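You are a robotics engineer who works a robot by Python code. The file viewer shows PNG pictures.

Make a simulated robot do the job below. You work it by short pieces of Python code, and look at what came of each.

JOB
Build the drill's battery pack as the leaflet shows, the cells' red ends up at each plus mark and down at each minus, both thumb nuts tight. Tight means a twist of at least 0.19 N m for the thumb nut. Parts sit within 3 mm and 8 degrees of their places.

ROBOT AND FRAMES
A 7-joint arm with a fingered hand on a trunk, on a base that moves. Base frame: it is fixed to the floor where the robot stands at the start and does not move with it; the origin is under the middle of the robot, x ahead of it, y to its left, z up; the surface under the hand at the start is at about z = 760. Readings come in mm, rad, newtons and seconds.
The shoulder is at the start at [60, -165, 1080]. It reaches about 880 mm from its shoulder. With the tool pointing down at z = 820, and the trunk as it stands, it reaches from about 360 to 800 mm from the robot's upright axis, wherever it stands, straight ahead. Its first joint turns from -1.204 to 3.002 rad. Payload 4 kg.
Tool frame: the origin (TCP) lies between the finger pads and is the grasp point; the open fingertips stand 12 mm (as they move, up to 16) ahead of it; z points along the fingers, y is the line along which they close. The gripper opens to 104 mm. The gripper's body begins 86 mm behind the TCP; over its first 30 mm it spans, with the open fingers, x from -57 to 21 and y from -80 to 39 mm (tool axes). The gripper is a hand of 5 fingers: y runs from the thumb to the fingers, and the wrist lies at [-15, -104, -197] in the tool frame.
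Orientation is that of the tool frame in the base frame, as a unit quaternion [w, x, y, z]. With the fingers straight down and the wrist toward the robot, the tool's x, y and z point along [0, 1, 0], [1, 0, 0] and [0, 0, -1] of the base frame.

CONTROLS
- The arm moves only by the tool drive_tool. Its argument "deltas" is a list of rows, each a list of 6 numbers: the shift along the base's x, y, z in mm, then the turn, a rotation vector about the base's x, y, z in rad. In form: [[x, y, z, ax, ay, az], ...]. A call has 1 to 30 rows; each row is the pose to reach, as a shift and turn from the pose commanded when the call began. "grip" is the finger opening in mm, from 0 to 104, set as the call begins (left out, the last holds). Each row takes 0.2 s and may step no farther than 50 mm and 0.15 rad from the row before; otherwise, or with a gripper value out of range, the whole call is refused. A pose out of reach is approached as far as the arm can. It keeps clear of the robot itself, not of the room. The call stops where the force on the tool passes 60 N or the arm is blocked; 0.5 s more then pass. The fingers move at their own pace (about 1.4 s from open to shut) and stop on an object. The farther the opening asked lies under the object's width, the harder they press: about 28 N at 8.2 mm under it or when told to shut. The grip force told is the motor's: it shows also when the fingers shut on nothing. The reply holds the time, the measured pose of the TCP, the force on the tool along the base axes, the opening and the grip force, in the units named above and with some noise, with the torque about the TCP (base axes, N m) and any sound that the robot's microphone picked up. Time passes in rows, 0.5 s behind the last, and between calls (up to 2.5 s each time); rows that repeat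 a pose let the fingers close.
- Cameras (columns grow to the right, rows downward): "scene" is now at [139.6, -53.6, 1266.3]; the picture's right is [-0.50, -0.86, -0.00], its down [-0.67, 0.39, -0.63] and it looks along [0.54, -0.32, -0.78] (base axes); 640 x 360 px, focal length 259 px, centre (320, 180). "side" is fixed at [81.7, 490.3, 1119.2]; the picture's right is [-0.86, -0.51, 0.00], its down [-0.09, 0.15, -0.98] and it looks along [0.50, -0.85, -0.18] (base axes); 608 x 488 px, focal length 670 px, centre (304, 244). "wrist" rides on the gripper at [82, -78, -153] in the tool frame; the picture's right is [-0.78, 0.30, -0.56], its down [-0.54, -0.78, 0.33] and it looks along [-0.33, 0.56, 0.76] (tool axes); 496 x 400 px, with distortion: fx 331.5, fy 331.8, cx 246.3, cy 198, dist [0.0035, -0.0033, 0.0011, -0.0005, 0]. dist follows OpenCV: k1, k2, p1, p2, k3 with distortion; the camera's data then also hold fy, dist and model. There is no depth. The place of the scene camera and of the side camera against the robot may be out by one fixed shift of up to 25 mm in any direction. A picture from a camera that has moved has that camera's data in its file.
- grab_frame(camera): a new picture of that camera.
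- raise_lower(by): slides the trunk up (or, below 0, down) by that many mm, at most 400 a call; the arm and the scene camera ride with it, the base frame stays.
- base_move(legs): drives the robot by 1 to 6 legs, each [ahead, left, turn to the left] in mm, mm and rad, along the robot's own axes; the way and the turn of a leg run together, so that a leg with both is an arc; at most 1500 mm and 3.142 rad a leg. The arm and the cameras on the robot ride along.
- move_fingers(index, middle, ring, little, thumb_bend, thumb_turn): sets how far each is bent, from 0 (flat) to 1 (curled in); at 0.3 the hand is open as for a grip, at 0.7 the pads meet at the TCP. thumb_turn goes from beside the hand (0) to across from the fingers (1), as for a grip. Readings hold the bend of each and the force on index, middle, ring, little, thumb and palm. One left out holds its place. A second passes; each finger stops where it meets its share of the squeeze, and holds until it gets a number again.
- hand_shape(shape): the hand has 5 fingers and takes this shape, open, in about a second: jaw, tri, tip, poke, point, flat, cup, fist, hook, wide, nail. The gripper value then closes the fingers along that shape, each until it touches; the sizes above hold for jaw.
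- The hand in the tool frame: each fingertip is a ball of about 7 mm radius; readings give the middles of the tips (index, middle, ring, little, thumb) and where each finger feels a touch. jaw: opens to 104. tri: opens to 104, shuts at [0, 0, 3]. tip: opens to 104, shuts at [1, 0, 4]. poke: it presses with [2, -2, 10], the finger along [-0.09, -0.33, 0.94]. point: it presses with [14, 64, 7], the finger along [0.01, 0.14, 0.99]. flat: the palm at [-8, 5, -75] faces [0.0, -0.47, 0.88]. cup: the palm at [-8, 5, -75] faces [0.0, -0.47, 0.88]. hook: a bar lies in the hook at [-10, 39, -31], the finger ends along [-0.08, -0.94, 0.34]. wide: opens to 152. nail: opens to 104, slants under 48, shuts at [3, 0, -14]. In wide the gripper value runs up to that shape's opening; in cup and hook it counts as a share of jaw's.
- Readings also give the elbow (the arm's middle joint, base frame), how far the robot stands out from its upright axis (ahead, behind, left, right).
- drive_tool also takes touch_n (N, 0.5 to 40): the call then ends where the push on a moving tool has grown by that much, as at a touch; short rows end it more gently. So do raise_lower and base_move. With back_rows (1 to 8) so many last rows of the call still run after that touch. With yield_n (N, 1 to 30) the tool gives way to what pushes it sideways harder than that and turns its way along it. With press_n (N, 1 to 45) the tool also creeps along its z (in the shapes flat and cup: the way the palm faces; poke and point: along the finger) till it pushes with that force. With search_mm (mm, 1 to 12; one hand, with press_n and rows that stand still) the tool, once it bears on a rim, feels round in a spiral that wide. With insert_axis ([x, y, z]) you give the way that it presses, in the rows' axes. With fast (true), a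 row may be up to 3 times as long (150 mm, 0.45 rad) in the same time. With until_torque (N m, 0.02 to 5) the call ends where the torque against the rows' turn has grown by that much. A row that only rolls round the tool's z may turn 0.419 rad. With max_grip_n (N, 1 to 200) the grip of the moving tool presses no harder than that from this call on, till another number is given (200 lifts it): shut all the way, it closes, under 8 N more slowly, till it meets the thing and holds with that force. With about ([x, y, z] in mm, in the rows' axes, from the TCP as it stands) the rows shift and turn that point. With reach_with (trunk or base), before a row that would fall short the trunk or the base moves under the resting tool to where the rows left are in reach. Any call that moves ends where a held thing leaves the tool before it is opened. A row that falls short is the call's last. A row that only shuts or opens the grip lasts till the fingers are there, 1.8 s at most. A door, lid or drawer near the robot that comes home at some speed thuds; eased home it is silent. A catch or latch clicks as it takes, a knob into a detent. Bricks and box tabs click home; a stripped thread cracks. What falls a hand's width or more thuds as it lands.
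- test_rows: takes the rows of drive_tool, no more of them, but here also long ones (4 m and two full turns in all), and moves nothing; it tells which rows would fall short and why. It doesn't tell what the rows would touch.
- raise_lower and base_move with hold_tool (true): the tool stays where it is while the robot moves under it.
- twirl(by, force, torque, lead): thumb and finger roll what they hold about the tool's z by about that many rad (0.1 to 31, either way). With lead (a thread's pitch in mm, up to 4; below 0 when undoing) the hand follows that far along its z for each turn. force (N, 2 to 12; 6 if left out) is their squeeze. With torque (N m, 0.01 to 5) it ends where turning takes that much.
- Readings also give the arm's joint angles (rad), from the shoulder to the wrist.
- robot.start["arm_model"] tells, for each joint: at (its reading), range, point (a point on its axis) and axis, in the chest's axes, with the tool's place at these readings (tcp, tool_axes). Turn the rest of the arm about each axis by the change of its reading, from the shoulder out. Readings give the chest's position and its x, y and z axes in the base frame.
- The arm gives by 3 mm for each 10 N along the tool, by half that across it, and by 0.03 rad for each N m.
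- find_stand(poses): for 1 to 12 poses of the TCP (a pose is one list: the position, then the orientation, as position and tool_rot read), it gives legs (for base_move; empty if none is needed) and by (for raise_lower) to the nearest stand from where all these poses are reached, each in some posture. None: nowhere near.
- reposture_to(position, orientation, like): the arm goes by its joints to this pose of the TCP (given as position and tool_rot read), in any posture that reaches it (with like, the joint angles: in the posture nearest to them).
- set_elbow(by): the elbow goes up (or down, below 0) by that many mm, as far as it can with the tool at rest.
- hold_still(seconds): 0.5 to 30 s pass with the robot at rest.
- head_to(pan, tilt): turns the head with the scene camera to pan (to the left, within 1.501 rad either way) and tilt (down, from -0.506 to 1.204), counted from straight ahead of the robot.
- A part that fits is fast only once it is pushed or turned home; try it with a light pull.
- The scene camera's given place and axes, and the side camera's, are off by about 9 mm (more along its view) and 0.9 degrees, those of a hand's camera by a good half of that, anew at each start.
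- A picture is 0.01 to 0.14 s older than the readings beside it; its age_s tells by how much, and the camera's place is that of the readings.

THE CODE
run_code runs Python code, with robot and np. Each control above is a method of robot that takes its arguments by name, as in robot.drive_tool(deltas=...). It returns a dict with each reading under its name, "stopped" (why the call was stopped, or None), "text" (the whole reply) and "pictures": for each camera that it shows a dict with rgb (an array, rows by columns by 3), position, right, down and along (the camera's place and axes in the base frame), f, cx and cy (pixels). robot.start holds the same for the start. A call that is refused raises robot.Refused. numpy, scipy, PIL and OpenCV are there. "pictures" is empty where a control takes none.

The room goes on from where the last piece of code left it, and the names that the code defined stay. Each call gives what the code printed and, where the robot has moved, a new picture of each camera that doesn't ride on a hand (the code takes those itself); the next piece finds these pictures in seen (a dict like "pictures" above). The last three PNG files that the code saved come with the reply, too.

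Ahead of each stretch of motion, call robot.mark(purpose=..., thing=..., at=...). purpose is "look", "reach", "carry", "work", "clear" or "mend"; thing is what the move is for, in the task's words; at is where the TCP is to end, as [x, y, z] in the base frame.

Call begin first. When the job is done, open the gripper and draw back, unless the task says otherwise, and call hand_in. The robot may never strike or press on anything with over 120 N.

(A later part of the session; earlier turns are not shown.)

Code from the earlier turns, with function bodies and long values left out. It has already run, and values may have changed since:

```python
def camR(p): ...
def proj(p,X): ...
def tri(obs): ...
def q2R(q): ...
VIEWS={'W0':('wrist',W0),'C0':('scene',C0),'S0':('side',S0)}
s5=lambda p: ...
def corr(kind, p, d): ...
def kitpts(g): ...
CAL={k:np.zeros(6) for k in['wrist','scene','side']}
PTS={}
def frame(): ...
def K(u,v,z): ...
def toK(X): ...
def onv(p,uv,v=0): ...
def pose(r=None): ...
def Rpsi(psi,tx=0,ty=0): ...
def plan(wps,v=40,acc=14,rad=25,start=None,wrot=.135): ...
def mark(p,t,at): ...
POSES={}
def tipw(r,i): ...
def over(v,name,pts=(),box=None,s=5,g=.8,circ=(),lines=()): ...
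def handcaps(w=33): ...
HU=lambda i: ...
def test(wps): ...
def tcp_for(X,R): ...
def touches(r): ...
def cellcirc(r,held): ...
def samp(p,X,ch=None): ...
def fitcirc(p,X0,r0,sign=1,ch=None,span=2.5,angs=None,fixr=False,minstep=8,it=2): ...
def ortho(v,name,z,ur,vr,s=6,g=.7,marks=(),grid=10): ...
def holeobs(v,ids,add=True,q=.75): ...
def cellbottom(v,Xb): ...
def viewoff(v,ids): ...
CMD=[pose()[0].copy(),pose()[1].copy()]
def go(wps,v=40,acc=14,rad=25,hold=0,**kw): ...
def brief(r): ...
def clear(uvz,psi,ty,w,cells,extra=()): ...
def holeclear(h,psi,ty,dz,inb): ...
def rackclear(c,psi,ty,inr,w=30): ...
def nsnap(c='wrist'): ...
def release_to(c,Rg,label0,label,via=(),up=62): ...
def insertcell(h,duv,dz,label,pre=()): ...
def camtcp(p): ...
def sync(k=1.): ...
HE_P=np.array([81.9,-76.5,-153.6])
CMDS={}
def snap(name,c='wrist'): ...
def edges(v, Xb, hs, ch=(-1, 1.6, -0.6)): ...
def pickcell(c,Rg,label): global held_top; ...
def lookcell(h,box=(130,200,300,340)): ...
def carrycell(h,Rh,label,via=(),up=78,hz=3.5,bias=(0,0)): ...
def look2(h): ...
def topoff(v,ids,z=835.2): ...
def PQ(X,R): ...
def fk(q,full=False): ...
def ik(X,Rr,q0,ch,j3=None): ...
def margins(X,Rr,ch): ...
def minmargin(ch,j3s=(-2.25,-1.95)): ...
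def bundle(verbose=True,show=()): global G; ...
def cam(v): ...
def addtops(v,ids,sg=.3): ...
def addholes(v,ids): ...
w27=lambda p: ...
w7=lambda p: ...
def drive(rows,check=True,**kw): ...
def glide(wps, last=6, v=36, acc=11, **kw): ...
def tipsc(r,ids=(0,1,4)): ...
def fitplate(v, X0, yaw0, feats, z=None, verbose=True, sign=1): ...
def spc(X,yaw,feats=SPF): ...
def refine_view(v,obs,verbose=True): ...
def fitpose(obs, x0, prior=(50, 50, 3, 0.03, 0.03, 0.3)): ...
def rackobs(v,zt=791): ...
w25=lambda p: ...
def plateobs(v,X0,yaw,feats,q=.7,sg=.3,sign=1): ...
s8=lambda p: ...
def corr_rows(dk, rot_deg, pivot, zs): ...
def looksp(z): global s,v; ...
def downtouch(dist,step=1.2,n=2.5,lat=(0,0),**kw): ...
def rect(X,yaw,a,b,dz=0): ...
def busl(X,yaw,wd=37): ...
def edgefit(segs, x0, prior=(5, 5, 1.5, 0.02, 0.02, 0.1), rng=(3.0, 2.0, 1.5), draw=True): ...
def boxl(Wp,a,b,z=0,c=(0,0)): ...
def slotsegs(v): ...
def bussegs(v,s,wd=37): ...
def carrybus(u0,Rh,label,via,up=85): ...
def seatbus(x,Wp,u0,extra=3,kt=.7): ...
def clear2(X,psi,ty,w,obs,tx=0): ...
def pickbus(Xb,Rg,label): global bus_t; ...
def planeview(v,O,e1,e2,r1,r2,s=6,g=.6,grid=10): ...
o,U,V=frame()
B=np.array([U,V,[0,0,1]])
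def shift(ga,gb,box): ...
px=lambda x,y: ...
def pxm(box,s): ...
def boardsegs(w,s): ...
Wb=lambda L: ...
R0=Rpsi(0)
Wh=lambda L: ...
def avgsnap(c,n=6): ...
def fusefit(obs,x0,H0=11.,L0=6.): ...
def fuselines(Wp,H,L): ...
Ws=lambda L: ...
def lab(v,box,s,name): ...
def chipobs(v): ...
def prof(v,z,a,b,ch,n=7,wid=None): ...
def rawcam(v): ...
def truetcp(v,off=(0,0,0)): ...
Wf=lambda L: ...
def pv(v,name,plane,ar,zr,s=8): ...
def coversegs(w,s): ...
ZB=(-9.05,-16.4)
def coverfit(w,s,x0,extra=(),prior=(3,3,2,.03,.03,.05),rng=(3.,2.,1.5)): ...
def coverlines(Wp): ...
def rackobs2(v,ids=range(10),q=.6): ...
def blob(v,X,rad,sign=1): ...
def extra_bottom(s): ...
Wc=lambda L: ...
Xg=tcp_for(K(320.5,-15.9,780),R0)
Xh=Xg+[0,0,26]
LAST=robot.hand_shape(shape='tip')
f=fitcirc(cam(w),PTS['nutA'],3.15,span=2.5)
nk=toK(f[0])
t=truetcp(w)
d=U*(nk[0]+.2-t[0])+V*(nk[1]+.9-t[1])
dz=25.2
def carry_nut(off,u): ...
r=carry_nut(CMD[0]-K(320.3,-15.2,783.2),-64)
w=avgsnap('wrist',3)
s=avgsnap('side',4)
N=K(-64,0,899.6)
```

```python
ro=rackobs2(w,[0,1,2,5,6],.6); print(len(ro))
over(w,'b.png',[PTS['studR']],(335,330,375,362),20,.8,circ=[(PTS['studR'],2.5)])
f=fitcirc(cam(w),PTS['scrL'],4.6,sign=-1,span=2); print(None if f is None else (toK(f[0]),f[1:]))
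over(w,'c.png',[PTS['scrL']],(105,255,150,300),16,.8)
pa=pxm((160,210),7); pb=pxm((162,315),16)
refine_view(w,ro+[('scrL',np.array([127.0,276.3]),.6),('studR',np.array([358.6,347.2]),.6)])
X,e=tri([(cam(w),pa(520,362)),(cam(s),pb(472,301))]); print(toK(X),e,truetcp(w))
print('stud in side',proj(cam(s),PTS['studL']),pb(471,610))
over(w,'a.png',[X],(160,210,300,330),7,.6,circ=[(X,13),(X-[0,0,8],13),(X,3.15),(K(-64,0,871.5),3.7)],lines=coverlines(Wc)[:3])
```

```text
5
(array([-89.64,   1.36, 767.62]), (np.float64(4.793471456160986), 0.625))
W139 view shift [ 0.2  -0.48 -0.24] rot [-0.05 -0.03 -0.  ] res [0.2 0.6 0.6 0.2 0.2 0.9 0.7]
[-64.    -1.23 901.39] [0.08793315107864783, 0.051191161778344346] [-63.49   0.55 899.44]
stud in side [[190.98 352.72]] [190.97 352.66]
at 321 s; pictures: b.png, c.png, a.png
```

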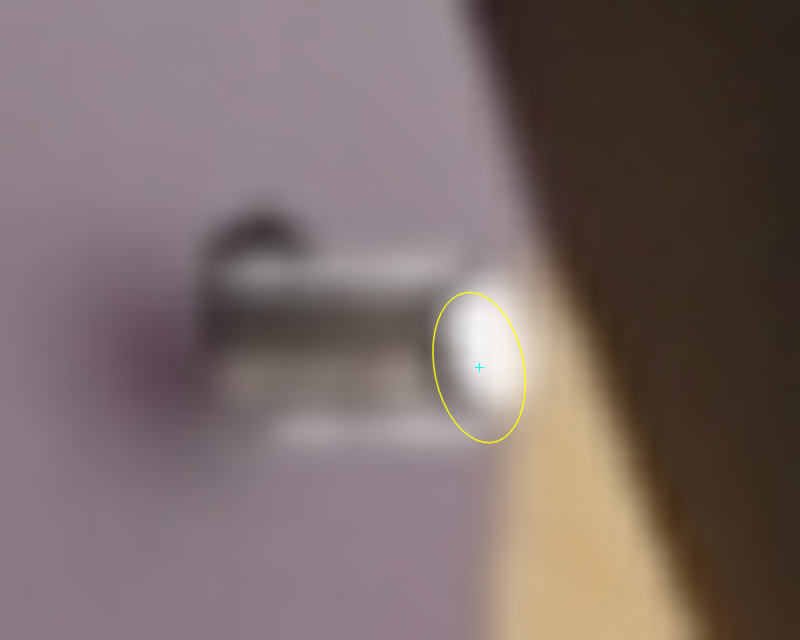

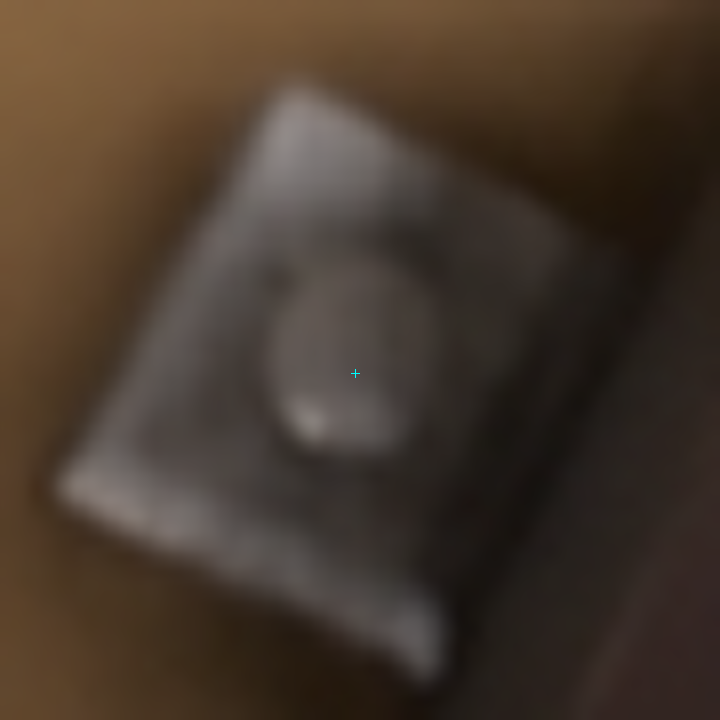

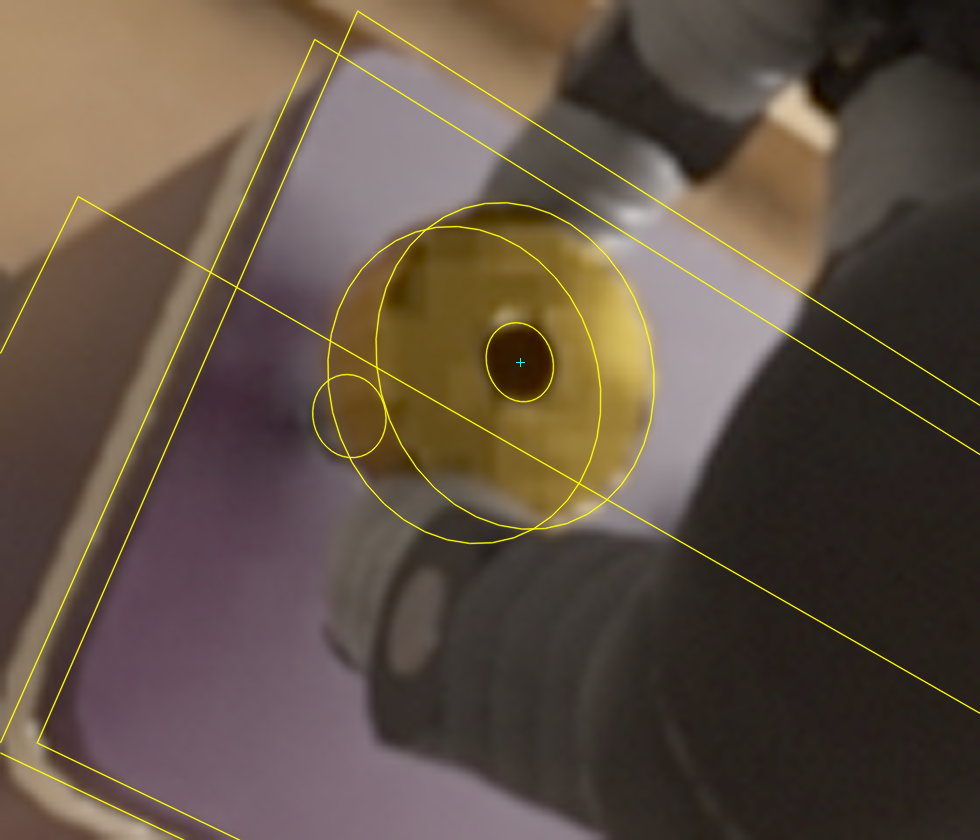

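```python
pq=pxm((0,100),2.6)
refine_view('W133',rackobs2('W133',[1,2,3,5,6,7,9],.6)+[('studL',pq(399,192),.3),('scrL',pq(166,307),.6)])
xc,Wcv=coverfit('W133','S134',[0,0,871.5,0,0,0],extra=[('S134',(-68,-36.15,-.4),(-10,-36.15,-.4)),('S134',(25,-36.15,-.4),(68,-36.15,-.4)),('S134',(-78.5,-28,-.4),(-78.5,28,-.4))])
refine_view(w,ro+[('scrL',pxm((105,255),16)(355,352),.6),('studR',pxm((335,330),20)(488,345),.4)])
X,e=tri([(cam(w),pa(520,362)),(cam(s),pb(472,301))]); print(toK(X),e,truetcp(w))
segs=[(w,(-70,36.15,0),(-60,36.15,0)),(w,(-42,36.15,0),(-30,36.15,0)),(w,(-78.5,-28,ZB[0]),(-78.5,28,ZB[0])),(w,(-78.5,-28,ZB[1]),(-78.5,28,ZB[1])),(w,(-68,-36.15,ZB[0]),(40,-36.15,ZB[0])),(w,(78.5,-28,0),(78.5,-8,0))]
edgefit(segs,xc,prior=(3,3,.1,.001,.001,.003),rng=(1.5,1.2));
segs=[('W133',(-68,36.15,0),(-30,36.15,0)),('W133',(-78.5,-28,0),(-78.5,28,0)),('W133',(-68,-36.15,ZB[0]),(-10,-36.15,ZB[0]))]
edgefit(segs,xc,prior=(3,3,.1,.001,.001,.003),rng=(1.5,1.2));
```

```text
W133 view shift [ 0.04  0.   -0.38] rot [-0.03  0.03  0.02] res [0.5 0.1 0.3 0.3 0.2 0.3 0.4 0.1 0.6]
pose [  0.02   0.37 871.33] rot [-0.54  0.13  0.23] sd [0.06 0.1  0.1  0.09 0.07 0.12]
  res px ['W:0.1(39)', 'W:-0.2(17)', 'W:0.6(5)', 'W:0.2(40)', 'W:0.5(19)', 'W:-0.8(18)', 'W:0.7(18)', 'W:-0.8(18)', 'W:0.6(18)', 'W:-0.8(18)', 'S:-0.2(21)', 'S:0.1(21)', 'S:0.2(14)', 'S:0.5(14)', 'S:0.0(17)', 'S:-0.3(17)', 'S:0.2(3)', 'S:-0.1(25)', 'S:0.0(15)', 'S:0.0(17)']
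   holes [-63.98   0.12 871.48] [ 64.02   0.62 871.19]
W139 view shift [ 0.24 -0.54 -0.46] rot [-0.01 -0.01 -0.03] res [0.2 0.6 0.6 0.3 0.2 0.7 0.4]
[-64.08  -1.35 901.44] [0.07018949397083844, 0.04080792550958105] [-63.47   0.55 899.24]
pose [  0.28   0.53 870.09] rot [-0.54  0.13  0.65] sd [0.09 0.09 0.17 0.06 0.05 0.1 ]
  res px ['W:-0.3(6)', 'W:0.0(6)', 'W:-0.2(42)', 'W:0.2(42)', 'W:0.2(73)', 'W:0.1(14)']
pose [  0.21   0.7  871.33] rot [-0.54  0.13  0.51] sd [0.05 0.11 0.09 0.06 0.06 0.12]
  res px ['W:-0.0(35)', 'W:0.1(54)', 'W:0.0(63)']
at 321 s; pictures: none, as the robot has not moved
```

```python
z0=CMD[0][2]
rows=corr_rows((-.1,1.15,0),(0,0,0),X,[.6,2.2,3.8,5,6,7,8,9,10,11,12])
r=drive(rows,touch_n=3); print('down',z0-CMD[0][2],touches(r))
w=avgsnap('wrist',3); s=avgsnap('side',4); print(w,s,truetcp(w))
over(w,'a.png',[],(160,210,300,330),7,.7)
over(s,'b.png',[PTS['studL']],(162,315,222,372),16,.7)
```

```text
t 323.0 K [-62.65   1.01 888.  ] psi -0.0 tilt [-0.32 -0.05] F [ 0.65 -1.37  0.2 ] w 18.6 g 9.9 ff [8.8, 0.1, 0.0, 0.0, 10.3, 0.0]
    touch: [[0.0, 10.9, 3.9], -, -, -, [0.0, -12.7, 2.6]]
    meas-cmd (u,v,z) [ 0.49 -1.41 -0.7 ] rot [ 0.32 -0.05 -0.01]
down 12.0 [array([ 0. , 10.9,  3.9]), array([  0. , -12.7,   2.6])]
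W141 S142 [-63.93   2.26 887.98]
at 323 s; pictures: scene, side, a.png, b.png
```

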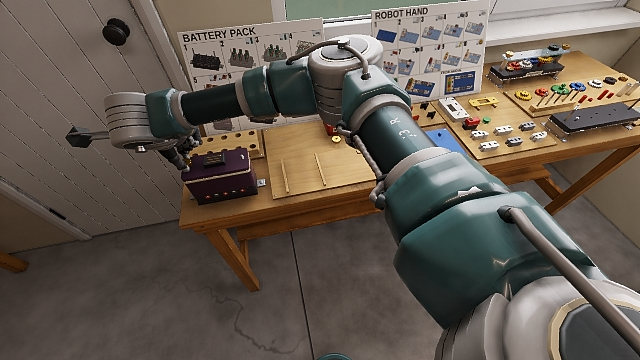

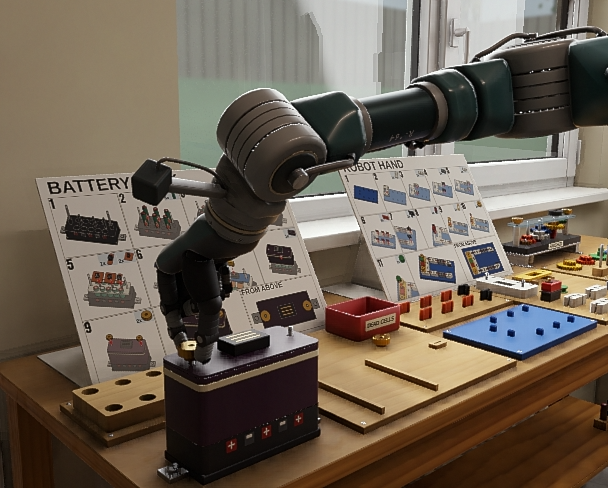

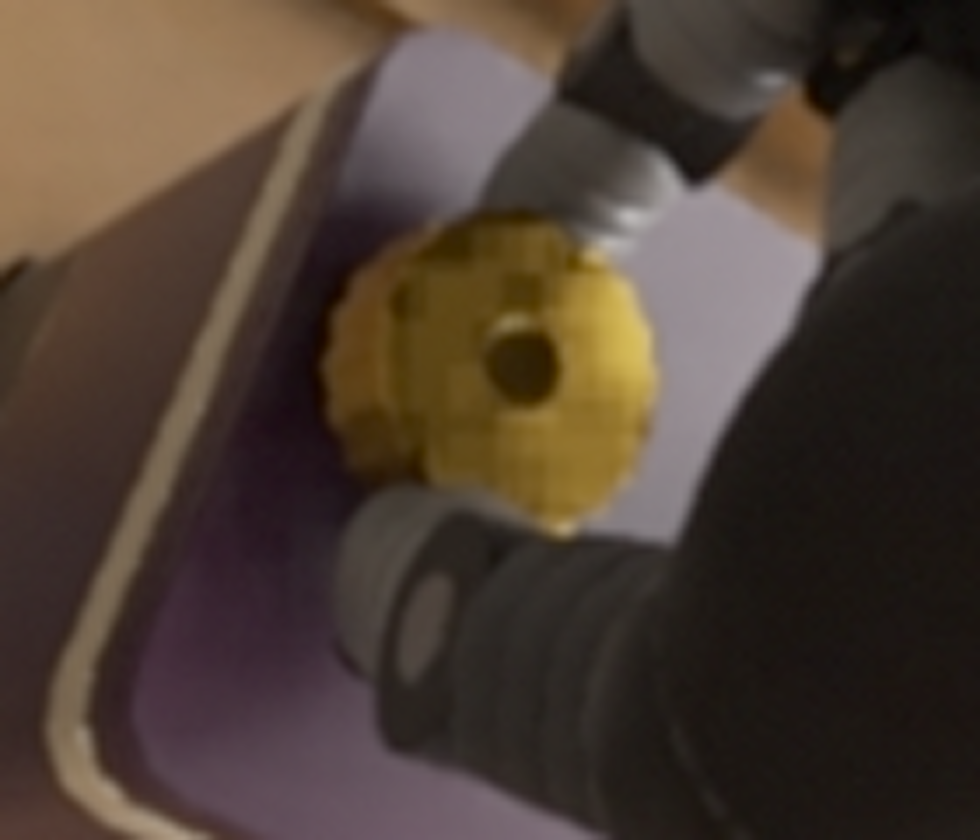

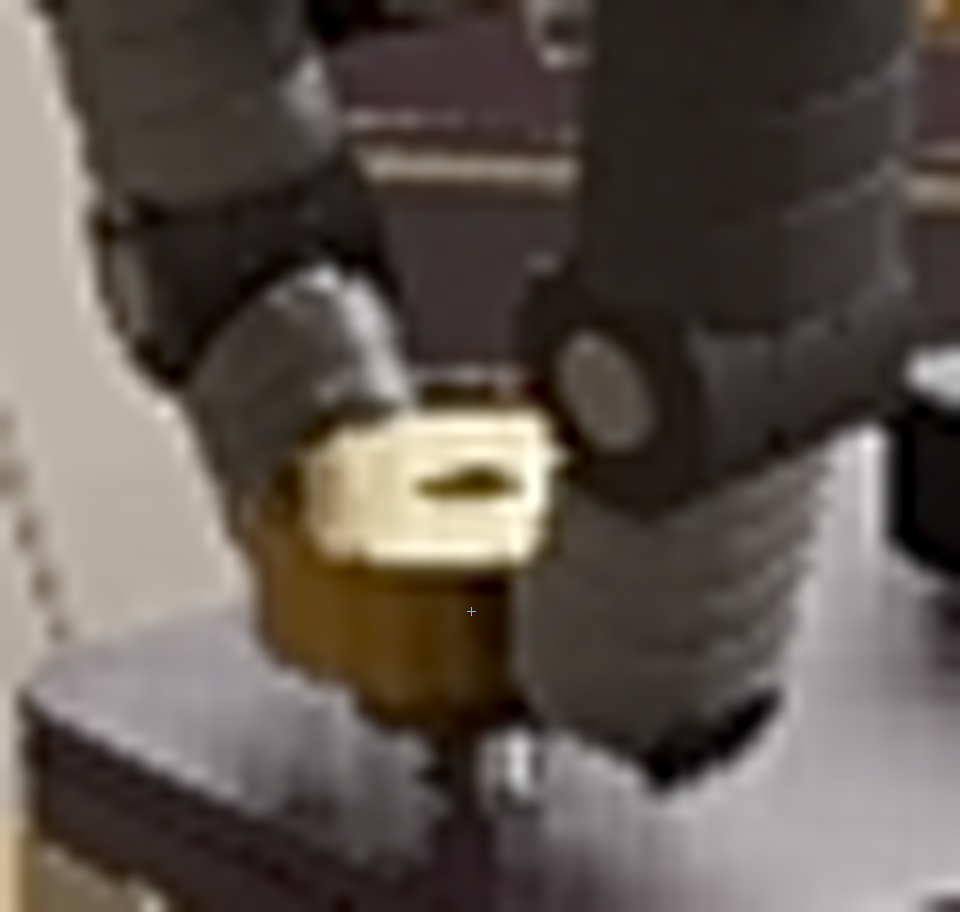

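```python
z0=CMD[0][2]
r=downtouch(5,.8,3,lat=(.15,-.3)); print('down',z0-CMD[0][2],touches(r))
w=avgsnap('wrist',3); s=avgsnap('side',4); print(w,s,truetcp(w))
over(w,'a.png',[],(160,210,300,330),7,.7)
over(s,'b.png',[PTS['studL']],(162,315,222,372),16,.7)
```

```text
t 324.4 K [-63.39   0.67 887.4 ] psi -0.0 tilt [-0.32 -0.05] F [-0.83 -0.68 -0.6 ] w 18.8 g 9.5 ff [9.4, 0.0, 0.1, 0.0, 10.1, 0.0]
    touch: [[0.1, 12.4, 4.1], -, -, -, [0.5, -12.0, 2.7]]
    stopped in row 4: the force on the tool changed by as much as was asked; the commanded pose now lies on the row's line, as far along as the tool got
    meas-cmd (u,v,z) [-0.39 -1.45  0.  ] rot [ 0.32 -0.05 -0.01]
down 1.2999999999999545 [array([ 0.1, 12.4,  4.1]), array([  0.5, -12. ,   2.7])]
W143 S144 [-64.43   2.45 887.3 ]
at 324 s; pictures: scene, side, a.png, b.png
```

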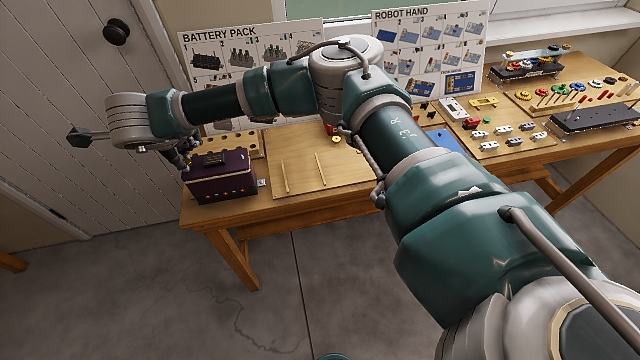

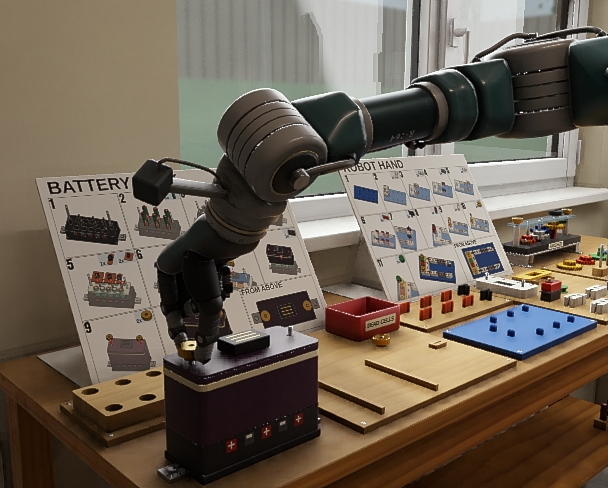

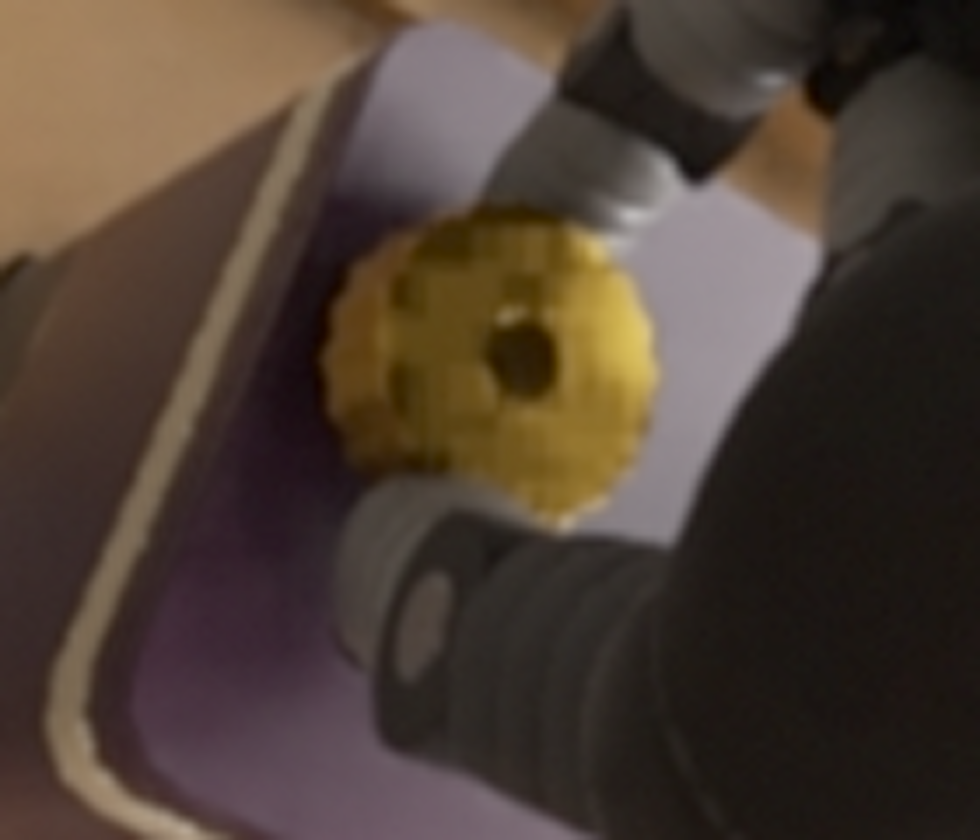

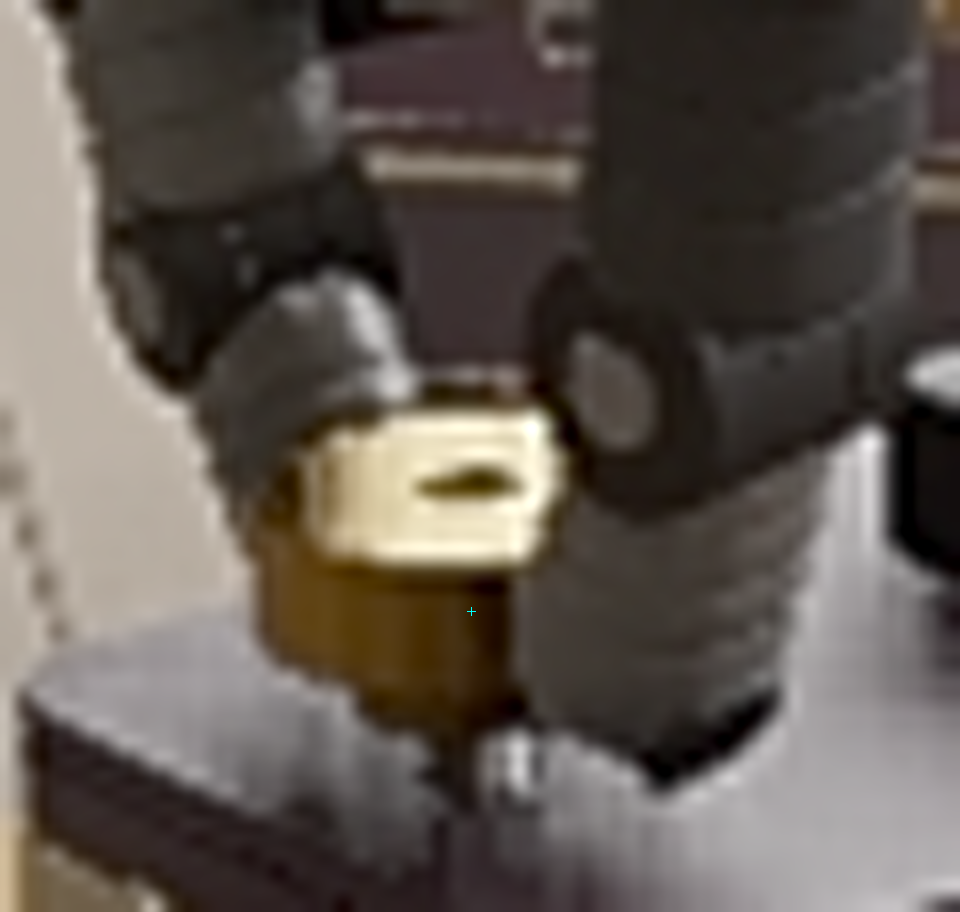

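```python
mark('work','thumb nut',CMD[0]-[0,0,2])
LAST=robot.twirl(by=31,force=7,torque=.26,lead=.5); brief(LAST); print(LAST['text'])
w=avgsnap('wrist',3); s=avgsnap('side',4); print(w,s,truetcp(w))
over(w,'a.png',[],(160,210,300,330),7,.7)
over(s,'b.png',[PTS['studL']],(162,315,222,372),16,.7)
```

```text
t 425.9 K [-63.62 -13.78 883.8 ] psi -88.2 tilt [0.15 1.19] F [0.01 0.63 3.9 ] w 39.7 g 0.0 ff [4.8, 0.1, 0.0, 0.1, 0.0, 0.1]
    mean force: [-0.31, 1.52, 4.54]
    touch: [[2.0, 33.3, 8.7], -, -, -, -]
    fingers rolled: 23.719
    strokes: 33
time: 425.9
position: [472.4, 4.1, 883.8]
tool_rot: [0.003, 0.99, -0.138, 0.01]
wrist_force: [0.6, -0.2, 3.9]
mean force: [-0.31, 1.52, 4.54]
moment: [-0.16, -0.01, 0.04]
width: 39.7
grip_force: 0.0
shape: tip
bend: [0.53, 0.93, 0.95, 0.96, 0.57, 1.0]
finger forces: [4.8, 0.1, 0.0, 0.1, 0.0, 0.1]
fingertips: [[0.0, 29.3, 3.5], [-7.5, -4.0, -47.0], [-24.6, -7.6, -55.3], [-35.6, -8.0, -62.2], [-0.2, -23.9, 2.9]]
touch: [[2.0, 33.3, 8.7], -, -, -, -]
joint angles: [1.471, -0.171, -1.747, 0.562, -1.855, 1.943, -0.588]
elbow: [233.1, -85.5, 1133.3]
trunk travel left (down, up): [-665.0, 245.0]
robot x, y, heading: [-156.2, -2.3, 0.002]
stands out: [698.0, 240.0, 240.0, 240.0]
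chest position: [-151.5, -1.7, 1169.3]
chest axes: [[1.0, 0.0018, -0.003], [-0.0018, 1.0, 0.0006], [0.003, -0.0006, 1.0]]
head pan, tilt: [-0.529, 0.888]
fingers rolled: 23.719
strokes: 33
W145 S146 [-64.13 -94.9  885.5 ]
at 426 s; pictures: scene, side, a.png, b.png
```

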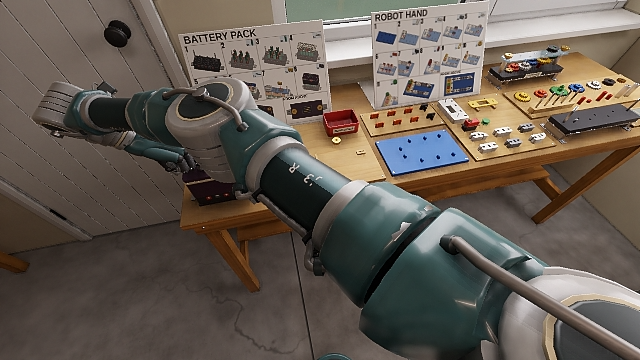

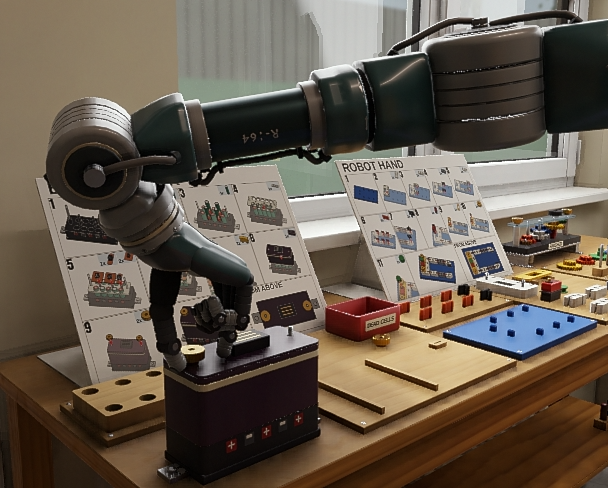

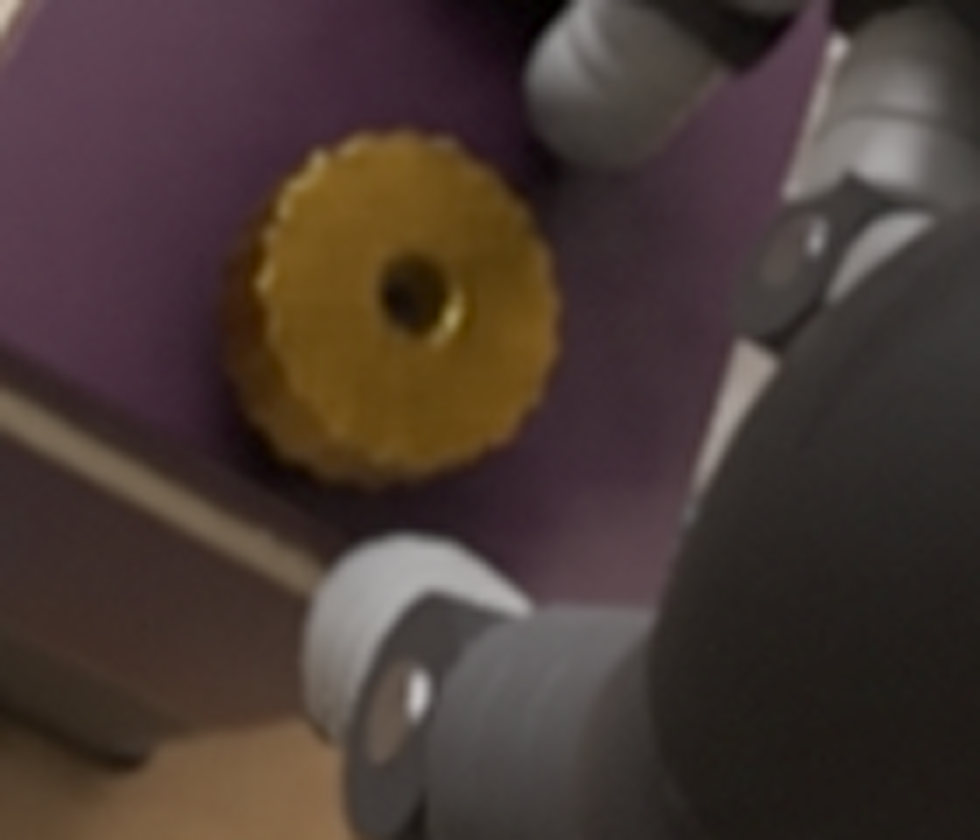

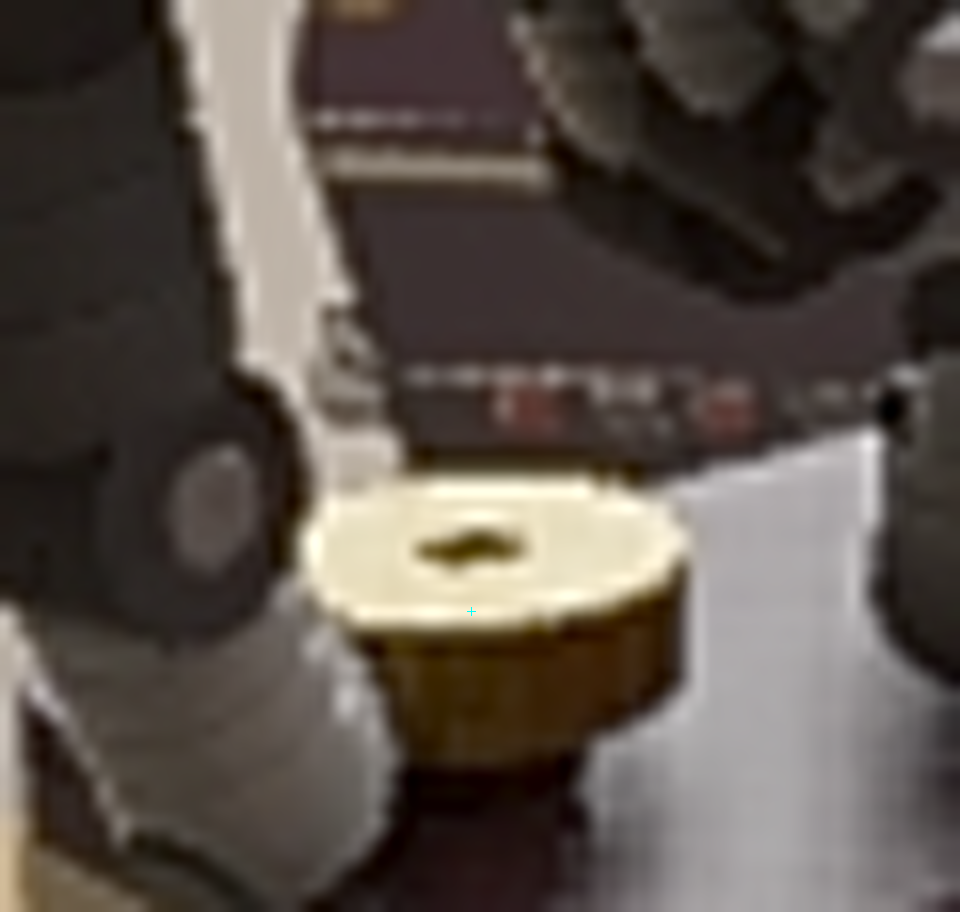

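```python
print({k:v for k,v in LAST.items() if k not in('text','pictures','fingertips')})
p=cam('W145'); print(toK(p['position']), toK(pose()[0]+pose()[1]@np.array([82,-78,-153.])))
over('W145','a.png',[K(-64,0,885.5)],(0,0,496,400),2.2,.7,lines=coverlines(Wc)[:2])
over('S146','b.png',[K(-64,0,885.5)],(140,270,350,490),4.5,.6,lines=coverlines(Wc)[:2],circ=[(K(-64,0,885.5),13)])
print(robot.start['arm_model'])
```

```text
{'stopped': None, 'time': 425.9, 'position': [472.4, 4.1, 883.8], 'tool_rot': [0.003, 0.99, -0.138, 0.01], 'wrist_force': [0.6, -0.2, 3.9], 'mean force': [-0.31, 1.52, 4.54], 'moment': [-0.16, -0.01, 0.04], 'width': 39.7, 'grip_force': 0.0, 'shape': 'tip', 'bend': [0.53, 0.93, 0.95, 0.96, 0.57, 1.0], 'finger forces': [4.8, 0.1, 0.0, 0.1, 0.0, 0.1], 'touch': [[2.0, 33.3, 8.7], None, None, None, None], 'joint angles': [1.471, -0.171, -1.747, 0.562, -1.855, 1.943, -0.588], 'elbow': [233.1, -85.5, 1133.3], 'trunk travel left (down, up)': [-665.0, 245.0], 'robot x, y, heading': [-156.2, -2.3, 0.002], 'stands out': [698.0, 240.0, 240.0, 240.0], 'chest position': [-151.5, -1.7, 1169.3], 'chest axes': [[1.0, 0.0018, -0.003], [-0.0018, 1.0, 0.0006], [0.003, -0.0006, 1.0]], 'head pan, tilt': [-0.529, 0.888], 'fingers rolled': 23.719, 'strokes': 33}
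[-143.18  -24.66 1044.63] [-144.52   62.57 1038.21]
{'at': [1.62857, 0.71279, -0.97634, 1.95913, -1.92283, 1.88845, -2.08549], 'range': [[-1.15192, 2.96706], [-0.40143, 2.56563], [-2.56563, 2.56563], [0.03491, 2.51327], [-2.86234, 2.86234], [-2.00713, 2.00713], [-3.00197, 3.00197]], 'point': [[57.2, -92.4, 0.3], [57.2, -162.4, 0.5], [134.3, -229.0, 5.3], [324.1, -372.1, 28.3], [360.7, -294.5, 87.8], [400.6, -114.2, 202.7], [433.9, -114.3, 158.9]], 'axis': [[0.0, -1.0, 0.0025], [0.0603, -0.0024, -0.9982], [0.7552, -0.6538, 0.0472], [-0.4155, -0.4218, 0.8059], [0.1833, 0.829, 0.5284], [-0.693, 0.4902, -0.5287], [0.6051, -0.0031, -0.7961]], 'slides': [False, False, False, False, False, False, False], 'tcp': [505.9, -99.9, 5.9], 'tool_axes': [[0.0, 1.0, -0.0039], [1.0, 0.0, 0.0042], [0.0042, -0.0039, -1.0]]}
at 426 s; pictures: a.png, b.png
```

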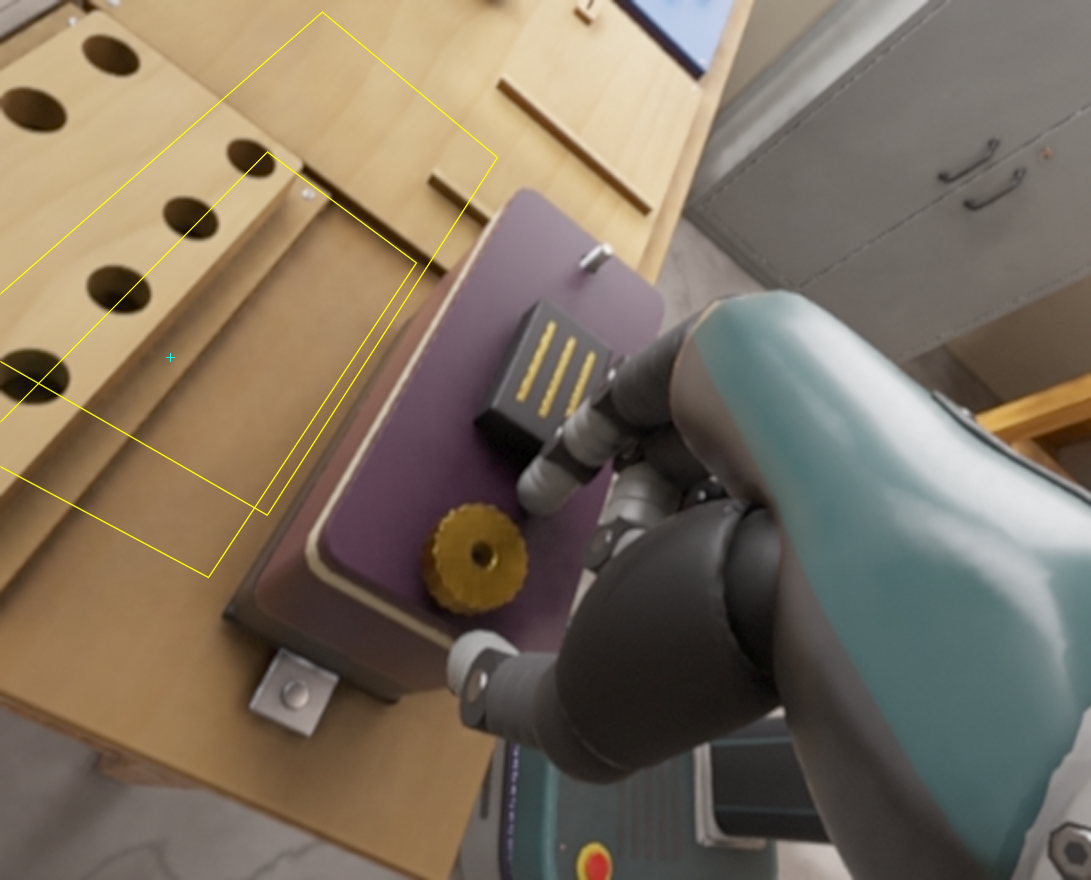

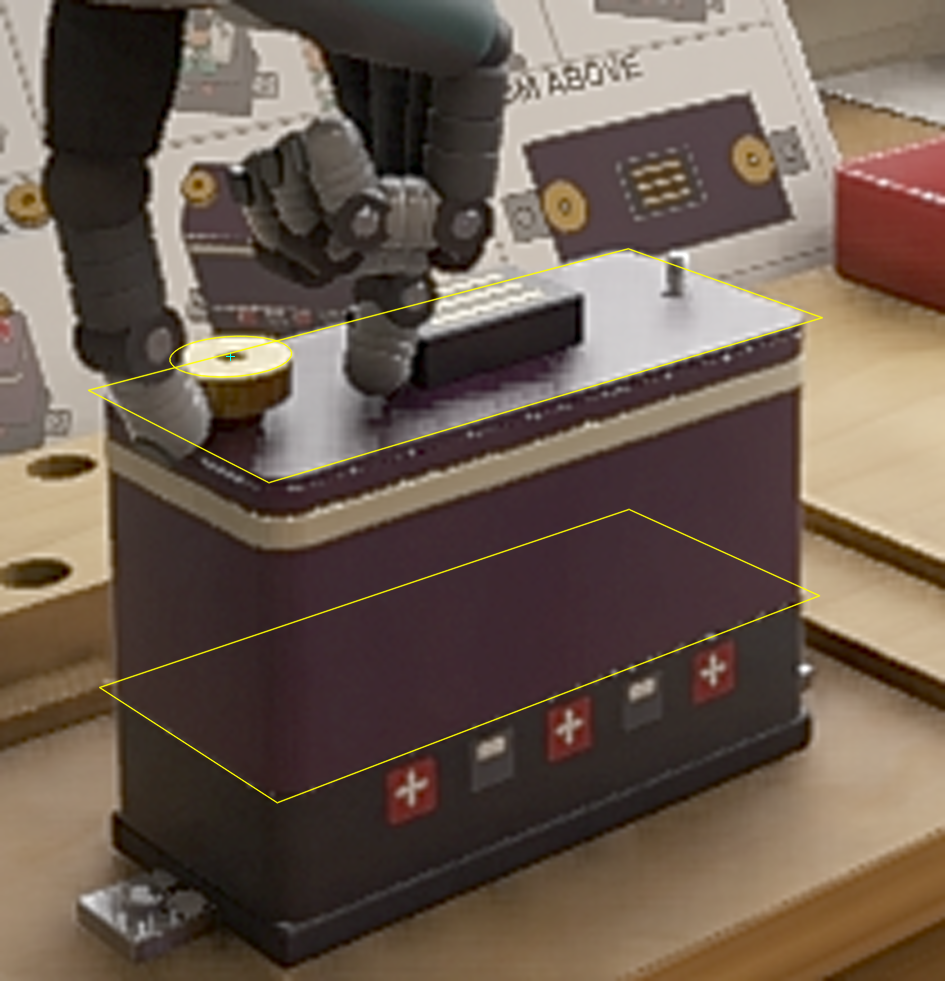

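```python
CMD[:]=pose(); CMD[0]=CMD[0]-[0,0,.8]
R1=Rpsi(12); Xg=K(-64,0,885.8)-R1@np.array([.1,-.9,0]); mark('reach','thumb nut',Xg)
r=go([(K(-64,-4,887),Rpsi(-72),20),(Xg+[0,0,1],Rpsi(-40),20),(Xg,R1)],v=36,acc=12,grip=44)
print(r['fingertips'],touches(r))
w=avgsnap('wrist',3); s=avgsnap('side',3); print(w,s,truetcp(w))
N=K(-64,0,885.5)
over(w,'a.png',[N],(160,210,300,330),7,.7,circ=[(N,13)]+tipsc(r,(0,4)))
over(s,'b.png',[N],(155,315,230,380),13,.7,circ=[(N,13)])
```

```text
t 430.0 K [-62.52   1.89 886.2 ] psi 11.8 tilt [-0.12 -0.2 ] F [-0.8  -0.46  0.2 ] w 45.0 g 0.0 ff [0.0, 0.0, 0.1, 0.0, 0.0, 0.0]
    meas-cmd (u,v,z) [1.57 0.99 0.4 ] rot [ 0.17  0.15 -0.19]
[[0.0, 29.3, 3.5], [-7.5, -4.0, -47.0], [-24.6, -7.6, -55.3], [-35.6, -8.0, -62.2], [-0.7, -29.5, 3.4]] []
W147 S148 [-63.92   1.77 885.8 ]
at 430 s; pictures: scene, side, a.png, b.png
```

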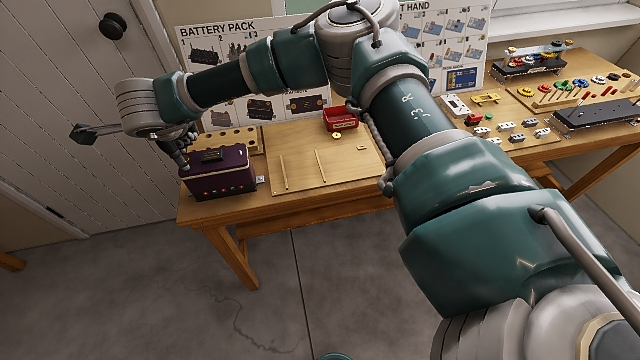

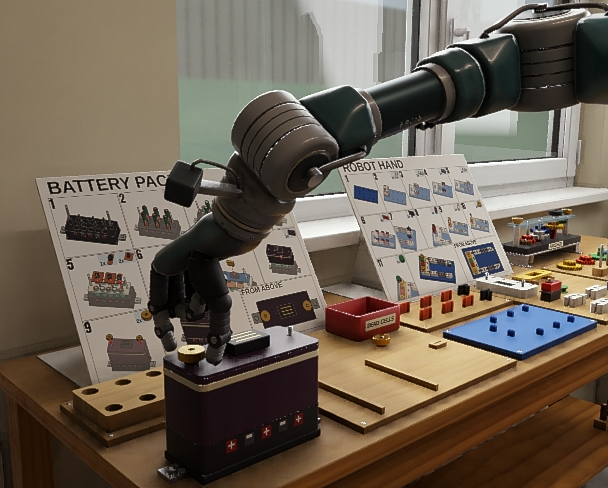

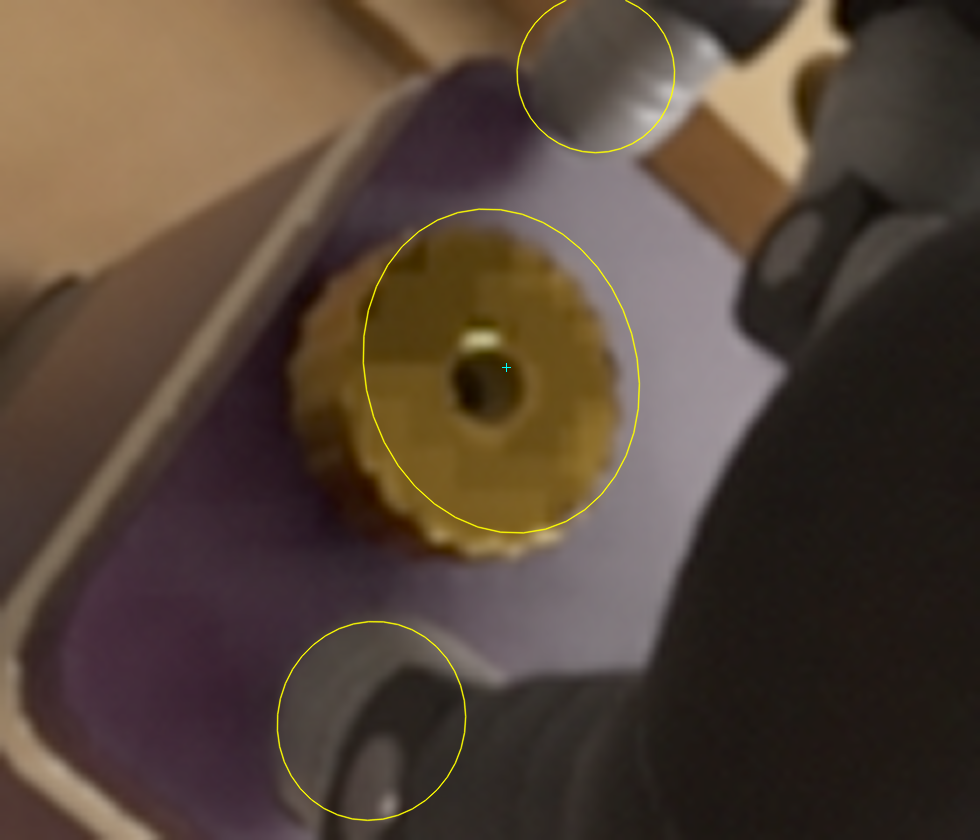

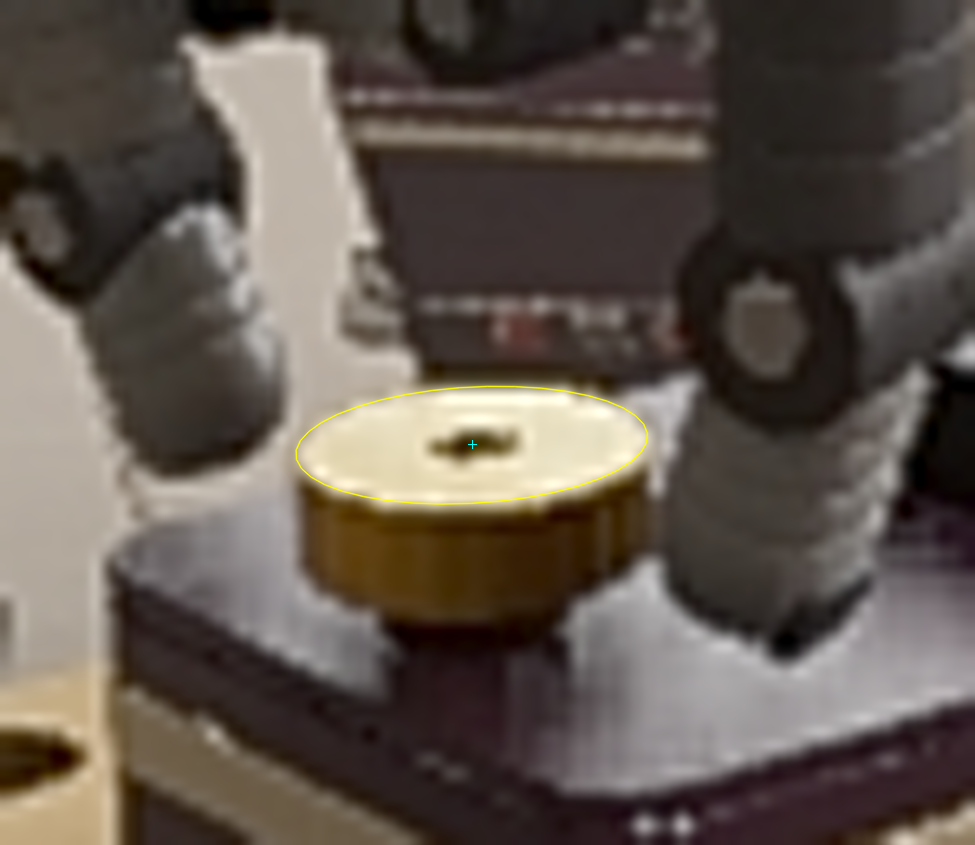

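```python
def intool(v,X):
    p=cam(v); R=CMDS[v][1]; k,q=VIEWS[v]; p0=corr(k,q,CAL[k]); Rm=pose(POSES[v])[1]
    Rt=camR(p)@camR(p0).T@Rm          # tool axes as the refined view has them
    P=p['position']-Rt@(Rm.T@(p0['position']-q['position'])+HE_P)
    return Rt.T@(X-P), toK(P)
ro=rackobs2(w,[0,1,2,5,6,7],.6); print(len(ro))
refine_view(w,ro+[(N,pa(487,386),.3)])
print(intool(w,N))
print('held before',intool('W139',X))
over(w,'a.png',[N,PTS['studR'],PTS['scrL']],(0,0,496,400),2.2,.7,lines=coverlines(Wc)[:2])
P_=K(*intool(w,N)[1])
over(s,'b.png',[N],(155,315,230,380),13,.7,circ=[(N,13)]+[(P_+pose()[1]@np.array(LAST['fingertips'][i]),7,1) for i in(0,4)])
```

```text
2
W147 view shift [0.19 2.05 0.43] rot [ 0.01 -0.04 -0.02] res [0.6 0.3 0.6]
(array([ 1.56, -2.88,  0.44]), array([-63.06,   3.13, 885.93]))
held before (array([ 1.2 , -0.98, -2.52]), array([-62.89,  -0.38, 898.91]))
at 430 s; pictures: a.png, b.png
```

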